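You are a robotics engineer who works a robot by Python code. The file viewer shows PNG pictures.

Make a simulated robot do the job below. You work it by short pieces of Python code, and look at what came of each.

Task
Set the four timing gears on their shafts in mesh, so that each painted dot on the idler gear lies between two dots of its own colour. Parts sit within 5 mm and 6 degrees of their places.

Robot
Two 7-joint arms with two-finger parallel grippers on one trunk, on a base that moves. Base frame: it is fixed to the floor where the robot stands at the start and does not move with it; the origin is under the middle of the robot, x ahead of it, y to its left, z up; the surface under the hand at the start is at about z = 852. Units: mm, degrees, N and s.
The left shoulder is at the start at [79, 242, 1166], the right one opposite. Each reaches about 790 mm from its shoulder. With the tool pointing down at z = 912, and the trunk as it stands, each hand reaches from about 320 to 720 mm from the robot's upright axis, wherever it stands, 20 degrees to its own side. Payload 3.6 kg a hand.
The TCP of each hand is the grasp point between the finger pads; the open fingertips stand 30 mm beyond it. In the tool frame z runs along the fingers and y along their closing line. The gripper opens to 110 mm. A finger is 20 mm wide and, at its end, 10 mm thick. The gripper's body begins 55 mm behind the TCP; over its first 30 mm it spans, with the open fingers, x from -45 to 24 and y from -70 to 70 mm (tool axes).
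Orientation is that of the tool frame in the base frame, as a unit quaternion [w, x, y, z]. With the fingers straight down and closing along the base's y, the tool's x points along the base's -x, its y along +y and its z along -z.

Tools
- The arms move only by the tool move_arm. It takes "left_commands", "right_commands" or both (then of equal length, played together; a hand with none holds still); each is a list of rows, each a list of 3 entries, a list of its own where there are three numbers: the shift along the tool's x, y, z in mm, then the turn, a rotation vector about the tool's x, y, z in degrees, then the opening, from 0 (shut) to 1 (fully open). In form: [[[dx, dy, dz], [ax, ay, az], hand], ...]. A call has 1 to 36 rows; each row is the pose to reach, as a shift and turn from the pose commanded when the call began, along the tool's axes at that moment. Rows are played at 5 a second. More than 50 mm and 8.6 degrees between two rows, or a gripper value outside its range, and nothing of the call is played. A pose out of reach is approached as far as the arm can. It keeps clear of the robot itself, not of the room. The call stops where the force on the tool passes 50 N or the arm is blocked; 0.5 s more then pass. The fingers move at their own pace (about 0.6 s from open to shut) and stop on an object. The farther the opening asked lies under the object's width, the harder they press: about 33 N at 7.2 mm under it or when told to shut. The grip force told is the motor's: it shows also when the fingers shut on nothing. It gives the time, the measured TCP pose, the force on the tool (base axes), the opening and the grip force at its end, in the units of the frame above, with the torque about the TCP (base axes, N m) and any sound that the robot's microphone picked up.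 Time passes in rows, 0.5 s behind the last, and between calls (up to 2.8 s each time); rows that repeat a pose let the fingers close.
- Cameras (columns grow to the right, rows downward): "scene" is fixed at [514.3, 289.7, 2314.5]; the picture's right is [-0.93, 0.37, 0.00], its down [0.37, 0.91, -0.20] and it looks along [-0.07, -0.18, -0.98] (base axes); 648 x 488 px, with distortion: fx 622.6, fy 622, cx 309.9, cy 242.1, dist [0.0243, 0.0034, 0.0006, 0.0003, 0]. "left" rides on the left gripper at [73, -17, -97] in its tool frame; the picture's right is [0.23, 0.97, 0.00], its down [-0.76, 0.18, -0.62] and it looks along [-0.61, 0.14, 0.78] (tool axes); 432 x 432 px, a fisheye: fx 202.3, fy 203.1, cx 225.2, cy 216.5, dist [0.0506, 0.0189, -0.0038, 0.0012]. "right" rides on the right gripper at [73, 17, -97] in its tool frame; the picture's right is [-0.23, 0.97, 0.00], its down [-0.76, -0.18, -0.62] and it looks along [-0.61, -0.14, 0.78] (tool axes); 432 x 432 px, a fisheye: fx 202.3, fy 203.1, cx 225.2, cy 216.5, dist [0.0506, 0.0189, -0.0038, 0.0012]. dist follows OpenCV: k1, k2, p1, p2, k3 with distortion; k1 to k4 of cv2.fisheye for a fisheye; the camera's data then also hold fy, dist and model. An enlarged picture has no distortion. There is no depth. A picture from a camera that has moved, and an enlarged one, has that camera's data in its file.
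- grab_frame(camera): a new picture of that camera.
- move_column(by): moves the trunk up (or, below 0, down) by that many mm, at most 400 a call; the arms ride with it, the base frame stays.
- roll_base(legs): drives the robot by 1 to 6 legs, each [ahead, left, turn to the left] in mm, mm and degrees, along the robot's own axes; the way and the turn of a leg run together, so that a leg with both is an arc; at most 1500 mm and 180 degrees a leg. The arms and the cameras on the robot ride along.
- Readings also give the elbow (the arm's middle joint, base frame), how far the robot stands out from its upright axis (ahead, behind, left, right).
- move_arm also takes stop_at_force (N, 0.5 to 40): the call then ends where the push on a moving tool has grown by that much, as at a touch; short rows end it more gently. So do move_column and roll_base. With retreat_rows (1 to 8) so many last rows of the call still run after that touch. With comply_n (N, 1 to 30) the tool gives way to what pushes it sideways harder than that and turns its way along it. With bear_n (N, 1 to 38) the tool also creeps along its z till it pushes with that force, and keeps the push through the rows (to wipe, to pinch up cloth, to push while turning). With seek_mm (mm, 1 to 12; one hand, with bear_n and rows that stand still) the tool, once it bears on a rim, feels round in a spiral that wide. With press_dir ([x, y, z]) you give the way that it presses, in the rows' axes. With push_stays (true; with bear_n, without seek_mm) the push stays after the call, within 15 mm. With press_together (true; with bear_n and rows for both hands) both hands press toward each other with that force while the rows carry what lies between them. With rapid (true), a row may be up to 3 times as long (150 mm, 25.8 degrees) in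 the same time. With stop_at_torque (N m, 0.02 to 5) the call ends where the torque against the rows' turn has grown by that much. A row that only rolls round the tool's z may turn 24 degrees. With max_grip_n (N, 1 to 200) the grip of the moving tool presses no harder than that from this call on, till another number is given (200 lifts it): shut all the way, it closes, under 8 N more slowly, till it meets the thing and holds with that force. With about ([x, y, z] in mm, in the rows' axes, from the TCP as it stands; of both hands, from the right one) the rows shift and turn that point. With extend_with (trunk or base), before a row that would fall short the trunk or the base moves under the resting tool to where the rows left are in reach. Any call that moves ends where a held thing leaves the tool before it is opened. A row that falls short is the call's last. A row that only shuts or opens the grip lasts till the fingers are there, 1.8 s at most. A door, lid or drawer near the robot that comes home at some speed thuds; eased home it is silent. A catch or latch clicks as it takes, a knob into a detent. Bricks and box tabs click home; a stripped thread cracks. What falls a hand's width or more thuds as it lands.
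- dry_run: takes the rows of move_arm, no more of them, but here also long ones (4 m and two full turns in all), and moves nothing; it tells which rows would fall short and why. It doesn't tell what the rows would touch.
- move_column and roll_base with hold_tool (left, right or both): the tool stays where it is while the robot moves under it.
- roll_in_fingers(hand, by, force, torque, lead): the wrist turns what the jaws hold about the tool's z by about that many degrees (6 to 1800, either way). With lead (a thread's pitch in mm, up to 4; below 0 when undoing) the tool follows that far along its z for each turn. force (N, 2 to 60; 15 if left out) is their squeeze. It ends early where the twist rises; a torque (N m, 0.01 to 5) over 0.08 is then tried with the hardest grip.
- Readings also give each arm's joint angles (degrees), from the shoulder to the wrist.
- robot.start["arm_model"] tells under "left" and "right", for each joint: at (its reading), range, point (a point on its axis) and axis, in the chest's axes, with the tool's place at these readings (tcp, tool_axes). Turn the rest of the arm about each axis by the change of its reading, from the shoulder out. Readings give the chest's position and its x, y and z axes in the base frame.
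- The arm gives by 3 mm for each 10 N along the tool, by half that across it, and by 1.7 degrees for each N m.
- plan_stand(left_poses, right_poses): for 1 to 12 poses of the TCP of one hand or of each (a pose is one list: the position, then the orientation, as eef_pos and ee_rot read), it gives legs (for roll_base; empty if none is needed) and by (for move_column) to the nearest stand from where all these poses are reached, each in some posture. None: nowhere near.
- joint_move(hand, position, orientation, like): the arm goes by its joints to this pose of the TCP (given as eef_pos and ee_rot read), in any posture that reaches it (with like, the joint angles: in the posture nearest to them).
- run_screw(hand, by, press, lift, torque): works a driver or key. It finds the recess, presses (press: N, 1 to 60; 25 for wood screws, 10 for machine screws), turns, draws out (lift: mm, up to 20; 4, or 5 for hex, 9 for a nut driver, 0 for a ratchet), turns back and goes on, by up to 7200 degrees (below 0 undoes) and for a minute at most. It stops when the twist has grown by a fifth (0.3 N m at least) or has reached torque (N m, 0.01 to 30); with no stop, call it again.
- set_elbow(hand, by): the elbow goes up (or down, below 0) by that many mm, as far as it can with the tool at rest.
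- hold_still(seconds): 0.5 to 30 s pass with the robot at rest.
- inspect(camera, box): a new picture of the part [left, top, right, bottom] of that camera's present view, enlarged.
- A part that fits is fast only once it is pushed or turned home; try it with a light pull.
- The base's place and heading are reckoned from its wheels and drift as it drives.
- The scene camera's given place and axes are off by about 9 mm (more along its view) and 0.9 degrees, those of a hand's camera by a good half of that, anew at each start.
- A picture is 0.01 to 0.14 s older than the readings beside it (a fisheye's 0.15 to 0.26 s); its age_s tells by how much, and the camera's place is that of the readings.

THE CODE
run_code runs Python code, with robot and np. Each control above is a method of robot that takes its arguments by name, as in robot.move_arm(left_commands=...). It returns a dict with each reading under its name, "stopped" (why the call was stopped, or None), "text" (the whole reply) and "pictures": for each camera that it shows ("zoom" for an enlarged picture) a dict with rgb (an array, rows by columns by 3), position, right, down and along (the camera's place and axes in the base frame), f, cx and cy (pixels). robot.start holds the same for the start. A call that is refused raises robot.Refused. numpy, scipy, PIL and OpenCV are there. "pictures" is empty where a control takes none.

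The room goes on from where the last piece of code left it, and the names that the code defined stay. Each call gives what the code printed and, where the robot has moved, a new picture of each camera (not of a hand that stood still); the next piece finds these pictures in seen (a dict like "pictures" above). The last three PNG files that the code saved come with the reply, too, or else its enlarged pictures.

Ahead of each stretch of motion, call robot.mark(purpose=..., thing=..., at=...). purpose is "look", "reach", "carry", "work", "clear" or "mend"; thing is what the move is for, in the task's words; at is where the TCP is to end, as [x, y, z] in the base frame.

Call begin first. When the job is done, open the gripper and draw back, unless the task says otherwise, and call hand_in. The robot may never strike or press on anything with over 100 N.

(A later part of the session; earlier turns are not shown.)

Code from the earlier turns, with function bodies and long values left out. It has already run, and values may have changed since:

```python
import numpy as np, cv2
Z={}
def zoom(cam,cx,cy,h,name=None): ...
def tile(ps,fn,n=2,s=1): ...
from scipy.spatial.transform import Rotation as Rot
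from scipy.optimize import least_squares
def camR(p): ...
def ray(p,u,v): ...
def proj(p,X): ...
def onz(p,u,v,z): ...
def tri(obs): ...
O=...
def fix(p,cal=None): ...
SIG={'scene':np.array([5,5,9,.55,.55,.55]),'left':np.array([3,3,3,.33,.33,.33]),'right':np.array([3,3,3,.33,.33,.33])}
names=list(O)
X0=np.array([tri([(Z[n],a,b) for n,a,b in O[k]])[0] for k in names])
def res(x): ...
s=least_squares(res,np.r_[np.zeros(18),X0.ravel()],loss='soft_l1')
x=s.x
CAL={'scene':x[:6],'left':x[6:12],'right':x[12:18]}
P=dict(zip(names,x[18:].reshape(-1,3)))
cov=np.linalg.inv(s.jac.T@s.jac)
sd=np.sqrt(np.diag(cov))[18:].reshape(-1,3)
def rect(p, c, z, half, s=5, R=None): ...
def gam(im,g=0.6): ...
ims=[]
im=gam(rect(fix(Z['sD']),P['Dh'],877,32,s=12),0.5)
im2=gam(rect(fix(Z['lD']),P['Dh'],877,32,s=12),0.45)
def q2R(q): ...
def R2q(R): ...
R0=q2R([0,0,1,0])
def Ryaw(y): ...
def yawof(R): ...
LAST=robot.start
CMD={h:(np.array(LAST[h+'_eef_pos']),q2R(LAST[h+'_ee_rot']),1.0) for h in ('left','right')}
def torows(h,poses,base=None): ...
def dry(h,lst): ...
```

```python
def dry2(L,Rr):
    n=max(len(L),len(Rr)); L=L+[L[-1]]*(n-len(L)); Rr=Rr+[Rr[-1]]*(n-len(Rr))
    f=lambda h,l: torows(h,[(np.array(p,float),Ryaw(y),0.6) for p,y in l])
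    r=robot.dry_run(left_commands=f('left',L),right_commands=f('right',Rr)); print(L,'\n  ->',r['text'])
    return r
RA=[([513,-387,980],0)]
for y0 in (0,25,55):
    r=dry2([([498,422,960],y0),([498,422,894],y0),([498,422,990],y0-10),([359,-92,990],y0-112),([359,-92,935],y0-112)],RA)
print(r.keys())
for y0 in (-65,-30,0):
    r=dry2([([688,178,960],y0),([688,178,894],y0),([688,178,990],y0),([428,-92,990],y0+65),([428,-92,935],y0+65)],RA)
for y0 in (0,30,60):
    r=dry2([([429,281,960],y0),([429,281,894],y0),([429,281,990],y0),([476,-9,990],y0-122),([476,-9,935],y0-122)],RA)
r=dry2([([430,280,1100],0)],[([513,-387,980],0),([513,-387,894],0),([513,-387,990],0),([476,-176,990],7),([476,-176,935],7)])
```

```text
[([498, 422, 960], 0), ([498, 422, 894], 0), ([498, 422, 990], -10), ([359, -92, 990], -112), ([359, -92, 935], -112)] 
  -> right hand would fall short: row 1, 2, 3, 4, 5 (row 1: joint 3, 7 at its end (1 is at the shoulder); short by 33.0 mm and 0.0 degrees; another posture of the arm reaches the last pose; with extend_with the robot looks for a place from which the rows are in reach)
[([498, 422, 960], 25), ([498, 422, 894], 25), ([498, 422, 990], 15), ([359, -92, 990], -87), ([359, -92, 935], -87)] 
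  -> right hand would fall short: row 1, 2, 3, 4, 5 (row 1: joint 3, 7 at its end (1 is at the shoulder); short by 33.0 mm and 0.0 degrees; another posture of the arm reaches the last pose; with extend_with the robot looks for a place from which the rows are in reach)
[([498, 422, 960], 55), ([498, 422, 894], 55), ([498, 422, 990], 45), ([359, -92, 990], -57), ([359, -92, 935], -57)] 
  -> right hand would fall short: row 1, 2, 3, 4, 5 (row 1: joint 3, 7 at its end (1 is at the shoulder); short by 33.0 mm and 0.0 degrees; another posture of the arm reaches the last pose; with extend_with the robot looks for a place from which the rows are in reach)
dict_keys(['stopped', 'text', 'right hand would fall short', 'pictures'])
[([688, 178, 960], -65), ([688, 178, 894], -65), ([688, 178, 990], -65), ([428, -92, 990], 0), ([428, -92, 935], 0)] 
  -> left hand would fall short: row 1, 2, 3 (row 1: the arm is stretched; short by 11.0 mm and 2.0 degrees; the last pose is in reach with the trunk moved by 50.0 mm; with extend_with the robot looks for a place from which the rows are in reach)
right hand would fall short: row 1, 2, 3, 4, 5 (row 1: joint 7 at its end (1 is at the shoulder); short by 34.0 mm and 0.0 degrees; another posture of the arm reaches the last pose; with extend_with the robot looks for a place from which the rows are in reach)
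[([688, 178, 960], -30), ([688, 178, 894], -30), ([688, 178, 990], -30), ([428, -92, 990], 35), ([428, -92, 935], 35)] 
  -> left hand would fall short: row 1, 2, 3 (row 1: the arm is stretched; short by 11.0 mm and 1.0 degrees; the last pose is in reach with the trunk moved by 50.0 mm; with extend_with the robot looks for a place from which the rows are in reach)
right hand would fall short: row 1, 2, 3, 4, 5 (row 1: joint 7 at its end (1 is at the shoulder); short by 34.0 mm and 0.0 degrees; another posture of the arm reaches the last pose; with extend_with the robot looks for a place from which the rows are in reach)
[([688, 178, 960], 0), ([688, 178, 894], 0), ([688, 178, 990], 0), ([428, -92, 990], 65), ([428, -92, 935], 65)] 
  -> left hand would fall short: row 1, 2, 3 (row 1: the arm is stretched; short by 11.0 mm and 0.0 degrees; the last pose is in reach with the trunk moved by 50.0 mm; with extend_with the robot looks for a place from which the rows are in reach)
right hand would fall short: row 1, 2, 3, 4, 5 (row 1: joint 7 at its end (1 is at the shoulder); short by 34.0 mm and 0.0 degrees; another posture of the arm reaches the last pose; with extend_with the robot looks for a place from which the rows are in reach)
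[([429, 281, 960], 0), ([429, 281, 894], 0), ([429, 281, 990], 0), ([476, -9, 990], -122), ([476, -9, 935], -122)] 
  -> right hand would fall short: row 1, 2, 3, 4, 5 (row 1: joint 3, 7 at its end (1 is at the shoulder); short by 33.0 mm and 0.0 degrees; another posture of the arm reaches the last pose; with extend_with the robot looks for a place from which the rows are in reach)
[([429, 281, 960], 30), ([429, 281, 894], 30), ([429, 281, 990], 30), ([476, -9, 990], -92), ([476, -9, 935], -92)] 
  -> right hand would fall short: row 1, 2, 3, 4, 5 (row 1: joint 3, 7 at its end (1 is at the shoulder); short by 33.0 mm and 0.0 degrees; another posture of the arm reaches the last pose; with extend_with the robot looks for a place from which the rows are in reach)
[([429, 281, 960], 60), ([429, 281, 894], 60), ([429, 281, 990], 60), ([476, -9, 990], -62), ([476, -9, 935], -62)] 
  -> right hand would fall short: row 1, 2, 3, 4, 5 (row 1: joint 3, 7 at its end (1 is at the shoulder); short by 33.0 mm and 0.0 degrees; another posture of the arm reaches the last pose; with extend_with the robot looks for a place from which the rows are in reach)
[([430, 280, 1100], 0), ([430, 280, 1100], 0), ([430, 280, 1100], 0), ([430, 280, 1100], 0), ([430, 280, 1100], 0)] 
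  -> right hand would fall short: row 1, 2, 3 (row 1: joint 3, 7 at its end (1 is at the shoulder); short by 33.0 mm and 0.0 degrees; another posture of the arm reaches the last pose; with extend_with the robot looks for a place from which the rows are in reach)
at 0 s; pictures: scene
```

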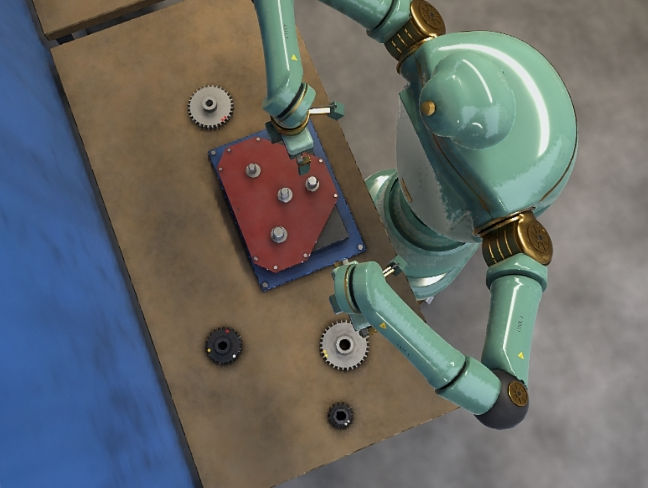

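```python
def pose7(p,y): return list(map(float,p))+list(map(float,R2q(Ryaw(y))))
Lp=[pose7(*a) for a in [([498,422,894],25),([359,-92,990],-87),([359,-92,935],-87),([688,178,980],-30),([688,178,892],-30),([428,-92,990],35),([428,-92,935],35),([429,281,894],30),([476,-9,935],-92)]]
Rp=[pose7(*a) for a in [([513,-387,894],-40),([476,-176,935],-33),([476,-176,990],-33)]]
r=robot.plan_stand(left_poses=Lp,right_poses=Rp);print(r['text'])
for y in (-20,-40,-60):
    r=dry2([([430,280,1100],0)],[([513,-387,980],y),([513,-387,894],y),([513,-387,990],y),([476,-176,990],y+7),([476,-176,935],y+7)])
RA=[([513,-387,980],-40)]
for z in (1050,1000,960,930,894):
    r=dry2([([688,178,z],-30)],RA)
```

```text
legs: [[75.0, -75.0, 0.0], [0.0, 0.0, -15.0]]
by: 0.0
[([430, 280, 1100], 0), ([430, 280, 1100], 0), ([430, 280, 1100], 0), ([430, 280, 1100], 0), ([430, 280, 1100], 0)] 
  -> every row is in reach
[([430, 280, 1100], 0), ([430, 280, 1100], 0), ([430, 280, 1100], 0), ([430, 280, 1100], 0), ([430, 280, 1100], 0)] 
  -> every row is in reach
[([430, 280, 1100], 0), ([430, 280, 1100], 0), ([430, 280, 1100], 0), ([430, 280, 1100], 0), ([430, 280, 1100], 0)] 
  -> every row is in reach
[([688, 178, 1050], -30)] 
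  -> left hand would fall short: row 1 (row 1: the arm is stretched; short by 16.0 mm and 1.0 degrees; the last pose is in reach with the trunk moved by -100.0 mm; with extend_with the robot looks for a place from which the rows are in reach)
[([688, 178, 1000], -30)] 
  -> left hand would fall short: row 1 (row 1: the arm is stretched; short by 12.0 mm and 1.0 degrees; the last pose is in reach with the trunk moved by -50.0 mm; with extend_with the robot looks for a place from which the rows are in reach)
[([688, 178, 960], -30)] 
  -> left hand would fall short: row 1 (row 1: the arm is stretched; short by 11.0 mm and 1.0 degrees; the last pose is in reach with the trunk moved by -50.0 mm; with extend_with the robot looks for a place from which the rows are in reach)
[([688, 178, 930], -30)] 
  -> left hand would fall short: row 1 (row 1: the arm is stretched; short by 13.0 mm and 1.0 degrees; the last pose is in reach with the trunk moved by -50.0 mm; with extend_with the robot looks for a place from which the rows are in reach)
[([688, 178, 894], -30)] 
  -> left hand would fall short: row 1 (row 1: the arm is stretched; short by 18.0 mm and 1.0 degrees; the last pose is in reach with the trunk moved by -150.0 mm; with extend_with the robot looks for a place from which the rows are in reach)
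at 0 s; pictures: scene
```

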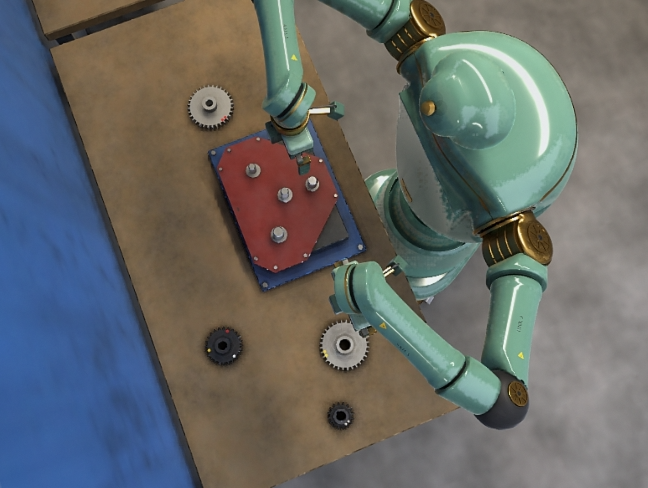

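```python
def Ryl(y,l=0): return Ryaw(y)*Rot.from_euler('y',-l,degrees=True)
print(Ryl(0,10).apply([0,0,1]))
def dry3(L,Rr):
    n=max(len(L),len(Rr)); L=L+[L[-1]]*(n-len(L)); Rr=Rr+[Rr[-1]]*(n-len(Rr))
    f=lambda h,l: torows(h,[(np.array(a[0],float),Ryl(*a[1:]),0.6) for a in l])
    r=robot.dry_run(left_commands=f('left',L),right_commands=f('right',Rr)); print(L,'\n  ->',r['text'])
for y0 in (-20,-5):
  for l in (6,8,10,12):
    c=np.array([688,178,864.]); t=c-30*Ryl(y0,l).apply([0,0,1]); t=np.round(t)
    c2=np.array([428,-92,915.]); t2=np.round(c2-30*Ryl(y0+65,l).apply([0,0,1]))
    dry3([(list(t+[0,0,60]),y0,l),(list(t),y0,l),(list(t+[0,0,60]),y0,l),(list(t2+[0,0,60]),y0+65,l),(list(t2),y0+65,l)],RA)
```

```text
[ 0.17  0.   -0.98]
[([np.float64(685.0), np.float64(179.0), np.float64(954.0)], -20, 6), ([np.float64(685.0), np.float64(179.0), np.float64(894.0)], -20, 6), ([np.float64(685.0), np.float64(179.0), np.float64(954.0)], -20, 6), ([np.float64(426.0), np.float64(-94.0), np.float64(1005.0)], 45, 6), ([np.float64(426.0), np.float64(-94.0), np.float64(945.0)], 45, 6)] 
  -> every row is in reach
[([np.float64(684.0), np.float64(179.0), np.float64(954.0)], -20, 8), ([np.float64(684.0), np.float64(179.0), np.float64(894.0)], -20, 8), ([np.float64(684.0), np.float64(179.0), np.float64(954.0)], -20, 8), ([np.float64(425.0), np.float64(-95.0), np.float64(1005.0)], 45, 8), ([np.float64(425.0), np.float64(-95.0), np.float64(945.0)], 45, 8)] 
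  -> every row is in reach
[([np.float64(683.0), np.float64(180.0), np.float64(954.0)], -20, 10), ([np.float64(683.0), np.float64(180.0), np.float64(894.0)], -20, 10), ([np.float64(683.0), np.float64(180.0), np.float64(954.0)], -20, 10), ([np.float64(424.0), np.float64(-96.0), np.float64(1005.0)], 45, 10), ([np.float64(424.0), np.float64(-96.0), np.float64(945.0)], 45, 10)] 
  -> every row is in reach
[([np.float64(682.0), np.float64(180.0), np.float64(953.0)], -20, 12), ([np.float64(682.0), np.float64(180.0), np.float64(893.0)], -20, 12), ([np.float64(682.0), np.float64(180.0), np.float64(953.0)], -20, 12), ([np.float64(424.0), np.float64(-96.0), np.float64(1004.0)], 45, 12), ([np.float64(424.0), np.float64(-96.0), np.float64(944.0)], 45, 12)] 
  -> every row is in reach
[([np.float64(685.0), np.float64(178.0), np.float64(954.0)], -5, 6), ([np.float64(685.0), np.float64(178.0), np.float64(894.0)], -5, 6), ([np.float64(685.0), np.float64(178.0), np.float64(954.0)], -5, 6), ([np.float64(426.0), np.float64(-95.0), np.float64(1005.0)], 60, 6), ([np.float64(426.0), np.float64(-95.0), np.float64(945.0)], 60, 6)] 
  -> every row is in reach
[([np.float64(684.0), np.float64(178.0), np.float64(954.0)], -5, 8), ([np.float64(684.0), np.float64(178.0), np.float64(894.0)], -5, 8), ([np.float64(684.0), np.float64(178.0), np.float64(954.0)], -5, 8), ([np.float64(426.0), np.float64(-96.0), np.float64(1005.0)], 60, 8), ([np.float64(426.0), np.float64(-96.0), np.float64(945.0)], 60, 8)] 
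  -> every row is in reach
[([np.float64(683.0), np.float64(178.0), np.float64(954.0)], -5, 10), ([np.float64(683.0), np.float64(178.0), np.float64(894.0)], -5, 10), ([np.float64(683.0), np.float64(178.0), np.float64(954.0)], -5, 10), ([np.float64(425.0), np.float64(-97.0), np.float64(1005.0)], 60, 10), ([np.float64(425.0), np.float64(-97.0), np.float64(945.0)], 60, 10)] 
  -> every row is in reach
[([np.float64(682.0), np.float64(179.0), np.float64(953.0)], -5, 12), ([np.float64(682.0), np.float64(179.0), np.float64(893.0)], -5, 12), ([np.float64(682.0), np.float64(179.0), np.float64(953.0)], -5, 12), ([np.float64(425.0), np.float64(-97.0), np.float64(1004.0)], 60, 12), ([np.float64(425.0), np.float64(-97.0), np.float64(944.0)], 60, 12)] 
  -> every row is in reach
at 0 s; pictures: scene
```

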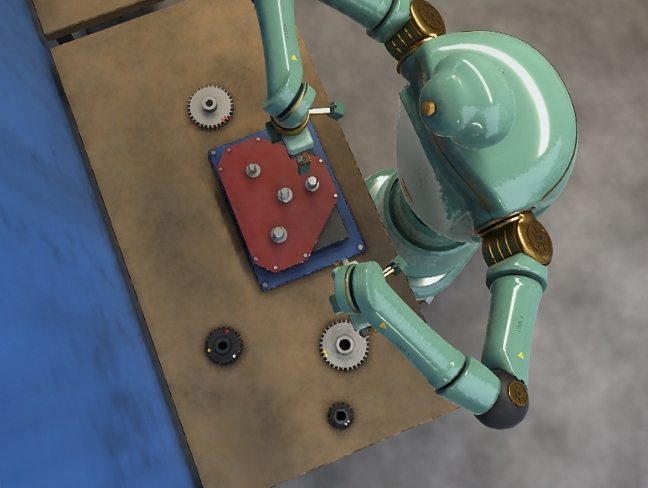

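```python
from scipy.spatial.transform import Slerp
STATE=dict(robot.start); GRIP={'left':1.0,'right':1.0}
def meas(h): return np.array(STATE[h+'_eef_pos'],float),q2R(STATE[h+'_ee_rot'])
def sm(t): t=np.clip(t,0,1); return t*t*(3-2*t)
def rounded(pts,rad=40):
    pts=[np.array(p,float) for p in pts]; out=[pts[0]]
    for i in range(1,len(pts)-1):
        a,b,c=pts[i-1],pts[i],pts[i+1]
        ra=min(rad,np.linalg.norm(b-a)*(1 if i==1 else .5)); rc=min(rad,np.linalg.norm(c-b)*(1 if i==len(pts)-2 else .5))
        p0=b+(a-b)/np.linalg.norm(a-b)*ra; p2=b+(c-b)/np.linalg.norm(c-b)*rc
        for t in np.linspace(0,1,25): out.append((1-t)**2*p0+2*t*(1-t)*b+t*t*p2)
    out.append(pts[-1]); out=np.array(out)
    L=np.r_[0,np.cumsum(np.linalg.norm(np.diff(out,axis=0),axis=1))]
    keep=np.r_[True,np.diff(L)>1e-9]; out=out[keep]; L=L[keep]
    if L[-1]<1e-6: return lambda s: out[0]
    return lambda s: np.array([np.interp(s*L[-1],L,out[:,k]) for k in range(3)])
def prof(t,a=0.3):
    v=1/(1-a)
    return np.where(t<a,v*t*t/(2*a),np.where(t>1-a,1-v*(1-t)**2/(2*a),v*(t-a/2)))
def plan(h,way,R1,g1=None,rad=40,rw=(0,1),gw=(0,1),n=None,vmax=42,wmax=7.8):
    p0,Ra=meas(h); f=rounded([p0]+list(way),rad); sl=Slerp([0,1],Rot.concatenate([Ra,R1]))
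    g0=GRIP[h]; g1=g0 if g1 is None else g1
    for N in ([n] if n else range(2,37)):
        t=np.arange(N+1)/N; s=prof(t)
        ps=[f(x) for x in s]; Rs=[sl(float(np.clip(prof(np.clip((x-rw[0])/(rw[1]-rw[0]),0,1),0.2),0,1))) for x in t]
        gs=[g0+(g1-g0)*sm((x-gw[0])/(gw[1]-gw[0])) for x in t]
        dp=max(np.linalg.norm(ps[i+1]-ps[i]) for i in range(N)); dr=max(np.degrees((Rs[i].inv()*Rs[i+1]).magnitude()) for i in range(N))
        if dp<=vmax and dr<=wmax: break
    return list(zip(ps,Rs,gs))[1:]
def mkrows(h,pl): 
    p,R=meas(h); return torows(h,pl,(p,R,0))
def show(r):
    for h in ('left','right'):
        if h+'_eef_pos' in r:
            R=q2R(r[h+'_ee_rot']); print(h,r[h+'_eef_pos'],'yaw %.2f'%yawof(R),'z',np.round(R.apply([0,0,1]),3).tolist(),'F',r[h+'_wrist_force'],'T',r[h+'_torque'],'gap',r[h+'_finger_gap'],r[h+'_grasp_force'],r.get(h+'_joint angles'))
    print({k:v for k,v in r.items() if k not in('pictures','text') and not k.startswith(('left_','right_'))})
def go(left=None,right=None,dryrun=False,**kw):
    a={}
    if left: a['left_commands']=mkrows('left',left)
    if right: a['right_commands']=mkrows('right',right)
    if dryrun:
        r=robot.dry_run(**a); print('dry:',r['text']); return 'every row is in reach' in r['text']
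    r=robot.move_arm(**a,**kw); STATE.update(r)
    if left: GRIP['left']=left[-1][2]
    if right: GRIP['right']=right[-1][2]
    show(r); return r
def both(la,ra):
    n=max(len(plan('left',*la[0],**la[1])),len(plan('right',*ra[0],**ra[1])))
    return plan('left',*la[0],**la[1],n=n),plan('right',*ra[0],**ra[1],n=n)
L,Rr=both((([[497.7,422.6,1010],[497.7,422.6,955]],Ryl(35),0.6),dict(rad=55)),(([[513.3,-386.6,1020],[513.3,-386.6,965]],Ryl(-45),0.6),dict(rad=55,rw=(0,0.8))))
print(len(L))
if go(L,Rr,dryrun=True):
    robot.mark(purpose='reach',thing='crank gear with the white dots',at=[497.7,422.6,955])
    r=go(L,Rr); print(r['text'])
```

```text
13
dry: every row is in reach
left [498.7, 422.4, 956.5] yaw 34.80 z [0.001, 0.004, -1.0] F [-0.3, 0.7, 0.4] T [0.0, 0.0, 0.01] gap 65.8 0.2 [103.7, 67.1, -99.0, 92.6, 123.0, -102.3, 91.9]
right [514.3, -386.0, 964.0] yaw -45.03 z [0.002, -0.005, -1.0] F [0.0, -0.7, -0.9] T [0.01, -0.02, -0.01] gap 66.1 0.0 [115.0, 60.5, -113.6, 92.2, -111.8, 95.6, -134.3]
{'stopped': None, 't': 3.2, "left joints allow a turn about the tool's z of": [270.0, -80.0], "right joints allow a turn about the tool's z of": [330.0, -40.0], 'trunk travel left (down, up)': [-282.0, 481.0], 'robot x, y, heading': [-2.3, -1.6, -0.1], 'stands out': [571.0, 270.0, 583.0, 571.0], 'chest position': [59.9, 0.6, 1170.5], 'chest axes': [[0.9864, 0.0, -0.1643], [0.0, 1.0, -0.0001], [0.1643, 0.0001, 0.9864]]}
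t: 3.2
left_eef_pos: [498.7, 422.4, 956.5]
left_ee_rot: [0.001, -0.299, 0.954, 0.002]
left_wrist_force: [-0.3, 0.7, 0.4]
left_torque: [0.0, 0.0, 0.01]
left_finger_gap: 65.8
left_grasp_force: 0.2
left_joint angles: [103.7, 67.1, -99.0, 92.6, 123.0, -102.3, 91.9]
left_elbow: [227.3, 516.5, 1169.3]
right_eef_pos: [514.3, -386.0, 964.0]
right_ee_rot: [0.002, 0.383, 0.924, -0.002]
right_wrist_force: [0.0, -0.7, -0.9]
right_torque: [0.01, -0.02, -0.01]
right_finger_gap: 66.1
right_grasp_force: 0.0
right_joint angles: [115.0, 60.5, -113.6, 92.2, -111.8, 95.6, -134.3]
right_elbow: [251.8, -500.7, 1203.2]
left joints allow a turn about the tool's z of: [270.0, -80.0]
right joints allow a turn about the tool's z of: [330.0, -40.0]
trunk travel left (down, up): [-282.0, 481.0]
robot x, y, heading: [-2.3, -1.6, -0.1]
stands out: [571.0, 270.0, 583.0, 571.0]
chest position: [59.9, 0.6, 1170.5]
chest axes: [[0.9864, 0.0, -0.1643], [0.0, 1.0, -0.0001], [0.1643, 0.0001, 0.9864]]
at 3 s; pictures: scene, right, left
```

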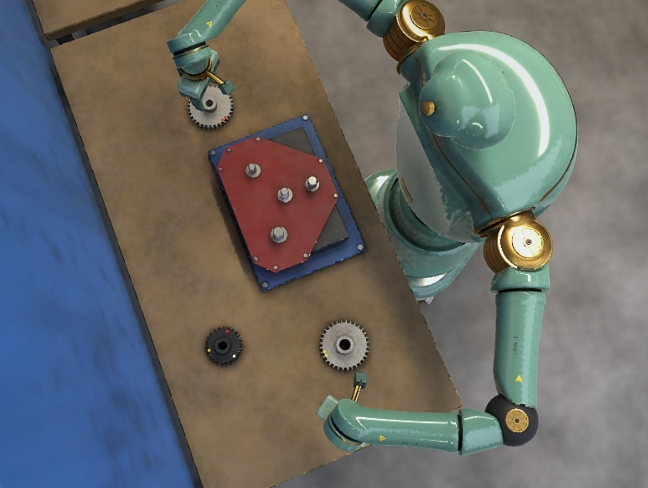

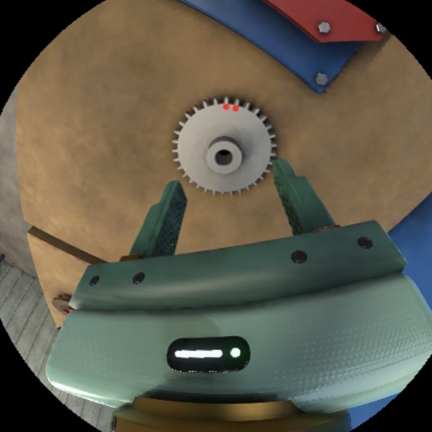

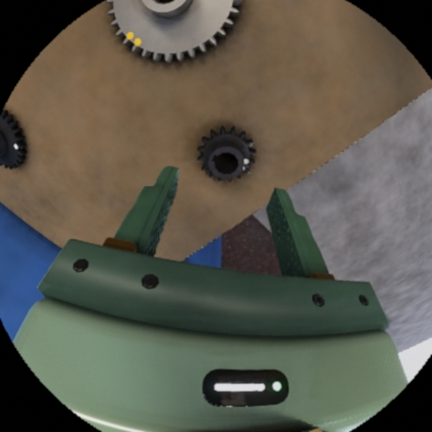

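```python
def zoom(cam,cx,cy,h,name=None,hy=None):
    W,H=(648,488) if cam=='scene' else (432,432); hy=hy or h
    r=robot.inspect(camera=cam,box=[max(0,int(cx-h)),max(0,int(cy-hy)),min(W,int(cx+h)),min(H,int(cy+hy))])
    p=r['pictures']['zoom']; p['cam']=cam
    if cam!='scene': p['tcp']=meas(cam)
    if name: Z[name]=p
    return p
ps=[zoom('left',226,154,36,'lD1'),zoom('left',140,38,30,'lC1'),zoom('left',20,142,20,'lB1'),zoom('right',224,146,56,'rA1'),zoom('right',226,135,36,'rA1h'),zoom('right',335,52,45,'rP1')]
tile(ps,'h.png',n=3)
ps=[zoom('scene',344,345,32,'sC1'),zoom('scene',288,203,92,'sP1')]
tile(ps,'s.png')
for k in ('lD1','rA1'): print(Z[k]['position'],Z[k]['right'],Z[k]['along'],Z[k]['age_s'])
print(seen['left']['position'],seen['left']['right'],seen['left']['along'])
print(proj(fix(Z['lD1']),[P['Dh'],P['Dw']]),proj(fix(Z['rA1h']),[P['Ah'],P['Ar1'],P['Ar2']]))
```

```text
[ 448.8  368.2 1052.1] [-0.74  0.67  0.  ] [ 0.42  0.46 -0.78] 0.181
[ 476.1 -322.3 1059.7] [ 0.85  0.53 -0.  ] [ 0.33 -0.53 -0.78] 0.227
[ 448.8  368.2 1052.1] [-0.74  0.67  0.  ] [ 0.42  0.46 -0.78]
[[224.7  269.75]
 [340.07 261.58]] [[194.26 349.69]
 [206.79  33.72]
 [261.5   42.42]]
at 3 s; pictures: h.png, s.png
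```

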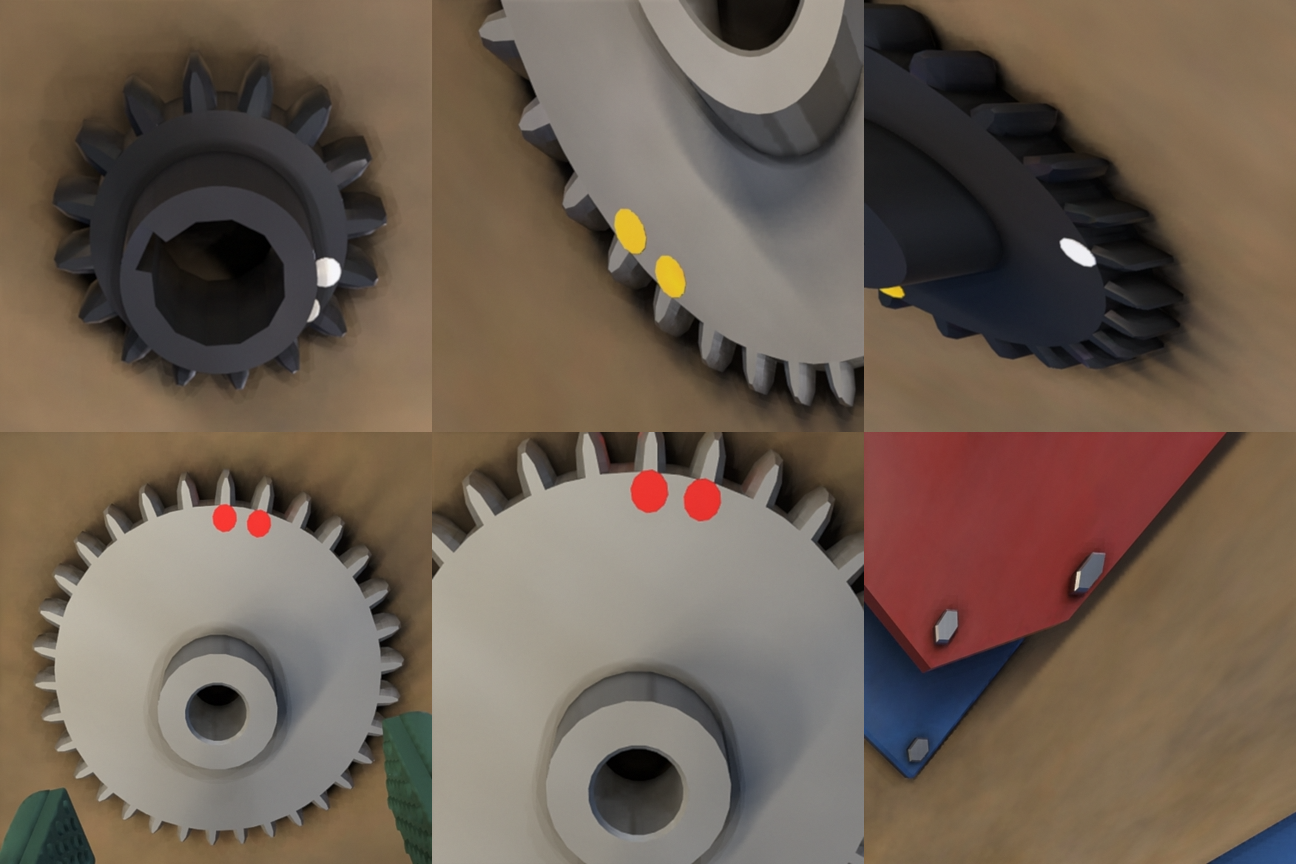

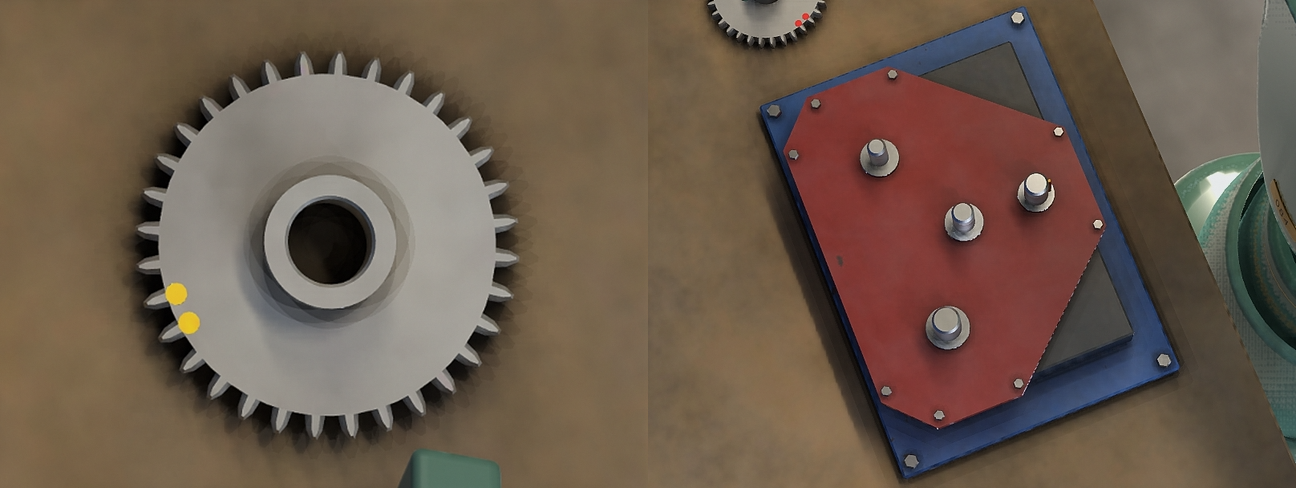

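```python
O['Ah']+= [('rA1h',637-432,791-432),('rA1',217,712-432)]
O['Ar1']+=[('rA1h',649-432,491-432),('rA1',225,518-432)]
O['Ar2']+=[('rA1h',702-432,499-432),('rA1',259,523-432)]
O['Dh']+=[('lD1',218,281)]
O['Dw']+=[('lD1',327,272)]
O['Cy1']+=[('lC1',630-432,231)]
O['Cy2']+=[('lC1',670-432,276)]
O['Bw']+=[('lB1',1077-864,252)]
s=least_squares(res,x,loss='soft_l1');x=s.x;print(s.cost,len(s.fun))
CAL={'scene':x[:6],'left':x[6:12],'right':x[12:18]};print(CAL)
P=dict(zip(names,x[18:].reshape(-1,3)))
cov=np.linalg.inv(s.jac.T@s.jac);sd=np.sqrt(np.diag(cov))[18:].reshape(-1,3)
for k,d in zip(names,sd): print(k,P[k],d,[np.round(proj(fix(Z[n]),P[k])[0]-[a,b],1).tolist() for n,a,b in O[k]])
for i in '134': 
    d=P[f's{i}t']-P['s2t'];print(i,np.linalg.norm(d[:2]),np.degrees(np.arctan2(d[1],d[0])))
```

```text
20.957974832774436 163
{'scene': array([ -0.06,   1.92, -18.01,  -0.38,  -0.27,  -0.02]), 'left': array([ 1.11,  0.43,  4.78,  0.32, -0.33,  0.01]), 'right': array([ 0.09,  2.67,  0.38, -0.33,  0.06, -0.2 ])}
s1t [ 480.09 -178.29  928.28] [0.85 1.05 2.86] [[-0.8, 0.4], [-0.7, -0.4], [-0.8, -0.5]]
s1c [ 480.08 -178.32  895.46] [0.85 1.05 2.88] [[0.5, 0.1], [0.2, 2.0], [2.5, -1.2]]
s2t [431.14 -93.78 928.36] [0.79 0.96 2.85] [[0.3, -0.2], [0.2, -0.4], [-0.3, -0.5]]
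s2c [431.12 -93.78 895.43] [0.79 0.96 2.88] [[0.6, -1.4], [-0.1, 1.6], [1.9, 0.7]]
s3t [361.28 -93.79 928.43] [0.77 0.9  2.84] [[-0.9, 1.5], [0.2, -0.6], [0.4, -0.7]]
s3c [361.28 -93.76 895.41] [0.77 0.9  2.87] [[-0.7, -0.2], [-0.0, -0.2], [-1.7, 0.4]]
s4t [479.91  -9.25 928.33] [0.81 0.98 2.84] [[0.6, -0.1], [0.7, -1.9], [-0.0, 4.9]]
s4c [479.91  -9.22 895.41] [0.8  0.98 2.87] [[0.4, -1.7], [-1.1, 0.7], [0.4, 0.2]]
Ah [ 518.09 -392.31  869.26] [1.05 1.34 2.93] [[1.4, 0.6], [1.1, -0.1], [-0.1, 0.5], [-0.3, 0.8]]
Ar1 [ 494.7 -350.6  851.4] [0.93 1.11 2.82] [[-0.9, -0.3], [-0.3, -0.5], [0.3, -0.2], [-0.3, -0.2]]
Ar2 [ 503.31 -346.67  851.37] [0.94 1.1  2.84] [[-0.2, -0.7], [0.2, 0.2], [0.1, -0.2], [-0.0, -0.1]]
Bh [695.88 181.2  869.18] [1.32 1.18 2.94] [[0.6, 0.5], [-0.8, 0.4]]
Br [676.67 152.82 851.4 ] [1.21 1.15 2.84] [[-0.0, 0.2], [-0.2, -0.2]]
Bw [682.01 213.03 851.32] [1.28 1.04 2.83] [[0.3, 0.4], [0.1, -0.1], [-0.4, 0.2]]
Ch [432.36 285.24 869.32] [1.07 0.89 2.95] [[1.0, 0.1], [-0.1, 0.2], [-1.3, 2.9]]
Cy1 [481.92 282.02 851.4 ] [1.05 0.83 2.83] [[-1.1, 0.9], [-0.2, -0.4], [0.5, -1.3], [0.2, -0.4]]
Cy2 [481.55 291.68 851.48] [1.06 0.83 2.83] [[-1.1, 0.1], [-0.6, -0.6], [-0.4, -1.3], [0.7, -0.0]]
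Dh [501.99 429.16 869.26] [1.25 0.94 2.93] [[0.3, 0.2], [0.8, -1.6], [0.3, 0.6], [-1.1, 0.2]]
Dw [490.56 447.63 851.39] [1.21 0.89 2.84] [[-0.5, -0.4], [-0.7, -0.1], [0.8, 0.4]]
1 97.66406512604992 -59.922053162851576
3 69.8626727180091 -179.9903955427723
4 97.58525828893137 60.01866526292617
at 3 s; pictures: none, as the robot has not moved
```

```python
ps=[zoom('left',168,182,24,'lfa'),zoom('left',282,202,24,'lfb'),zoom('right',174,196,24,'rfa'),zoom('right',284,174,24,'rfb')]
ims=[]
for p in ps:
    im=gam(cv2.resize(p['rgb'],None,fx=1.5,fy=1.5,interpolation=cv2.INTER_CUBIC),0.7).copy()
    t,R=p['tcp']; g=STATE[p['cam']+'_finger_gap']/2
    for q,col in ((p,(255,0,0)),(fix(p),(255,255,0))):
        pts=[t+R.apply([a,s_*b,30]) for a in (-10,10) for s_ in (-1,1) for b in (g,g+10)]
        for u,v in proj(q,pts): cv2.circle(im,(int((u+.5)*1.5),int((v+.5)*1.5)),3,col,-1)
    ims.append(im)
tile(ims,'f.png')
```

```text
at 3 s; pictures: f.png
```

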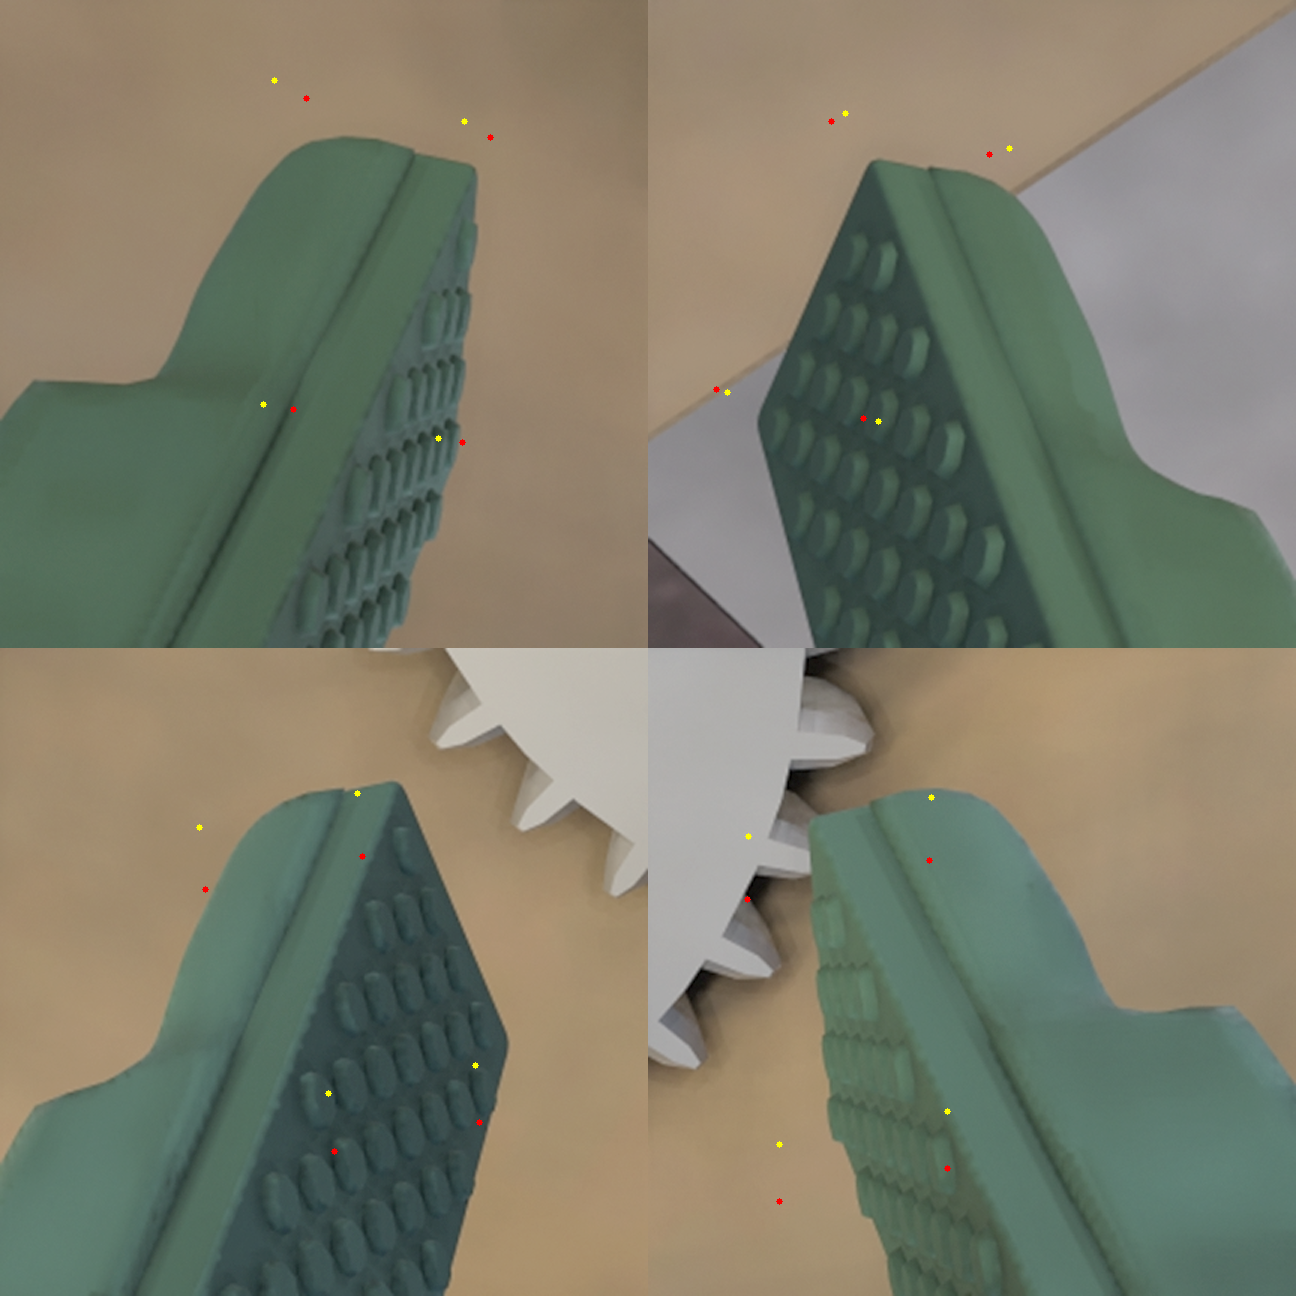

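```python
from scipy.ndimage import map_coordinates, gaussian_filter, gaussian_filter1d
for k,p in Z.items():
    if p['cam']!='scene' and 'tcp' not in p: p['tcp']=(np.array(robot.start[p['cam']+'_eef_pos']),q2R(robot.start[p['cam']+'_ee_rot']))
# nominal mounts
MOUNT={}
for h,ks in (('left',['lD','lD1']),('right',['rA','rA1'])):
    Rs=Rot.concatenate([Z[k]['tcp'][1].inv()*Rot.from_matrix(camR(Z[k])) for k in ks]); ts=[Z[k]['tcp'][1].inv().apply(Z[k]['position']-Z[k]['tcp'][0]) for k in ks]
    print(h,np.array(ts),np.degrees((Rs[0].inv()*Rs[1]).magnitude())); MOUNT[h]=(np.mean(ts,0),Rs.mean())
def toolpose(p):
    t,R=MOUNT[p['cam']]; Rt=Rot.from_matrix(camR(p))*R.inv(); return np.array(p['position'])-Rt.apply(t),Rt
for k,p in Z.items():
    if p['cam']!='scene': p['tp']=toolpose(p)
NT={'A':32,'B':24,'C':32,'D':16}
DOT={'A':[5.625,-5.625],'C':[-5.625,5.625],'D':[11.25,-11.25],'B':[0,120,-120]}  # B: white, red, yellow
PAR={}
for c in CAL:
    for i in range(6): PAR[f'{c}{i}']=CAL[c][i]
for i,rt,rc in zip('1234',(6.3,7.8,8.8,10.3),(17,17,16,19)):
    PAR[f's{i}x'],PAR[f's{i}y']=P[f's{i}t'][:2]; PAR[f's{i}rt']=rt; PAR[f's{i}rc']=rc
PAR.update(zt=928.3,zc=895.4,zf=851.4,hh=17.9,rdot=3.25,fw=10,fd=1,fz=30)
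for g,a,rh,rr,rd in (('A',113.6,18,51.6,48.5),('B',114,18,37.6,34.5),('C',1.9,20,51.6,49),('D',111,17,23.6,21.5)):
    PAR.update({g+'x':P[g+'h'][0],g+'y':P[g+'h'][1],g+'a':a,g+'rh':rh,g+'rr':rr,g+'rd':rd})
def cal_of(Q): return {c:np.array([Q[f'{c}{i}'] for i in range(6)]) for c in ('scene','left','right')}
def circ(Q,f):
    # returns centre, rotation (matrix), radius
    I=np.eye(3)
    if f[0]=='top': return np.array([Q[f's{f[1]}x'],Q[f's{f[1]}y'],Q['zt']]),I,Q[f's{f[1]}rt']
    if f[0]=='col': return np.array([Q[f's{f[1]}x'],Q[f's{f[1]}y'],Q['zc']]),I,Q[f's{f[1]}rc']
    inst=f[1]; g=inst[0]
    c=np.array([Q[inst+'x'],Q[inst+'y'],Q.get(inst+'z',Q['zf'])])
    R=(Rot.from_rotvec(np.radians([Q.get(inst+'tx',0),Q.get(inst+'ty',0),0]))*Rot.from_euler('z',Q[inst+'a'],degrees=True)).as_matrix()
    if f[0]=='hub': return c+R[:,2]*Q['hh'],R,Q[g+'rh']
    if f[0]=='root': return c,R,Q[g+'rr']
    if f[0]=='dot':
        a=np.radians(DOT[g][f[2]]); return c+R@[Q[g+'rd']*np.cos(a),Q[g+'rd']*np.sin(a),0.2],R,Q['rdot']
def edges(name,f,w=4,n=48,thr=2.0,arc=(0,360),Q=None):
    Q=Q or PAR; p=fix(Z[name],cal_of(Q)); c,R,r=circ(Q,f)
    if 'sm' not in Z[name]: Z[name]['sm']=gaussian_filter(255*(Z[name]['rgb']/255.)**0.7,(0.8,0.8,0))
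    im=Z[name]['sm']; a=np.radians(np.linspace(arc[0],arc[1],n,endpoint=False))
    pt=lambda a: proj(p,c+(np.c_[np.cos(a),np.sin(a),0*a]*r)@R.T)
    uv=pt(a); t=pt(a+1e-3)-uv; t/=np.linalg.norm(t,axis=1)[:,None]; nr=np.c_[t[:,1],-t[:,0]]
    d=np.arange(-w-1,w+1.01,0.25); out=[]
    for u,m,tt in zip(uv,nr,t):
        pts=u+d[:,None]*m
        if pts.min()<2 or pts[:,0].max()>im.shape[1]-3 or pts[:,1].max()>im.shape[0]-3: continue
        pr=np.mean([[map_coordinates(im[:,:,k],[(pts+o*tt)[:,1],(pts+o*tt)[:,0]],order=1) for k in range(3)] for o in (-1.5,0,1.5)],0)
        gr=np.linalg.norm(gaussian_filter1d(pr,2,axis=1,order=1),axis=0)*4/np.sqrt(3)
        j=np.argmax(gr[4:-4])+4
        if gr[j]<thr or j in (4,len(d)-5): continue
        out.append(u+m*d[j])
    return np.array(out).reshape(-1,2)
def cres(p,c,R,r,uv):
    d=np.c_[(uv[:,0]-p['cx'])/p['f'],(uv[:,1]-p['cy'])/p['f'],np.ones(len(uv))]@camR(p).T
    o=p['position']; k=((c-o)@R[:,2])/(d@R[:,2]); X=o+d*k[:,None]-c
    rho=np.linalg.norm(X,axis=1); e=X/rho[:,None]
    Y=c+e*r; u0=proj(p,Y); t=proj(p,Y+0.01*np.cross(R[:,2],e))-u0; t/=np.linalg.norm(t,axis=1)[:,None]
    return (uv-u0)[:,0]*t[:,1]-(uv-u0)[:,1]*t[:,0]
FING=[('lfa',1,-1,65.8,477/1.5,166/1.5),('lfb',1,1,65.8,227/1.5,158/1.5),('lfb',-1,1,65.8,109/1.5,424/1.5),
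      ('rfa',1,-1,66.1,400/1.5,132/1.5),('rfa',-1,-1,66.1,509/1.5,396/1.5),('rfb',1,1,66.1,161/1.5,170/1.5),
      ('rA',1,-1,110,377,208),('r4',1,1,110,298,265),('lD',1,1,110.1,188,350)]
EL=[]
for i in '1234':
    for n_ in ('s'+i,'r'+i,'l'+i): EL+=[(n_,('top',i)),(n_,('col',i))]
for g,ns in (('A',['sA','rA','rA1','rA1h']),('B',['sB','lB','lB1']),('C',['sC1','lC','lC1','rC']),('D',['sD','lD','lD1'])):
    for n_ in ns:
        EL+=[(n_,('hub',g)),(n_,('root',g))]+[(n_,('dot',g,j)) for j in range(len(DOT[g]))]
def overlay(name,feats,ED=None,s=1.5,Q=None,g=0.7):
    Q=Q or PAR; p=fix(Z[name],cal_of(Q)); im=cv2.resize(gam(p['rgb'],g),None,fx=s,fy=s,interpolation=cv2.INTER_CUBIC)
    a=np.linspace(0,2*np.pi,90)
    for f in feats:
        c,R,r=circ(Q,f); uv=(proj(p,c+(np.c_[np.cos(a),np.sin(a),0*a]*r)@R.T)+.5)*s-.5
        for u,v in uv[::(3 if f[0]=='dot' else 1)]:
            if abs(u)<1e4 and abs(v)<1e4: cv2.circle(im,(int(round(u)),int(round(v))),1,(0,255,0),-1)
    return im
ims=[overlay(n_,[f for m,f in EL if m==n_],s=1)[:432,:540] for n_ in ['s1','r1','l1','s3','r3','l3','s4','r4','l4']]
tile(ims,'o1.png',n=3)
ims=[overlay(n_,[f for m,f in EL if m==n_],s=1)[:432,:540] for n_ in ['sA','rA1','rA1h','sB','lB','lB1','sC1','lC','lC1','sD','lD','lD1']]
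tile(ims,'o2.png',n=3)
```

```text
left [[ 73.16 -15.41 -97.5 ]
 [ 71.61 -15.71 -95.87]] 0.11146880691493971
right [[ 70.7   17.69 -95.66]
 [ 71.56  17.79 -96.11]] 0.22476331975822375
at 3 s; pictures: o1.png, o2.png
```

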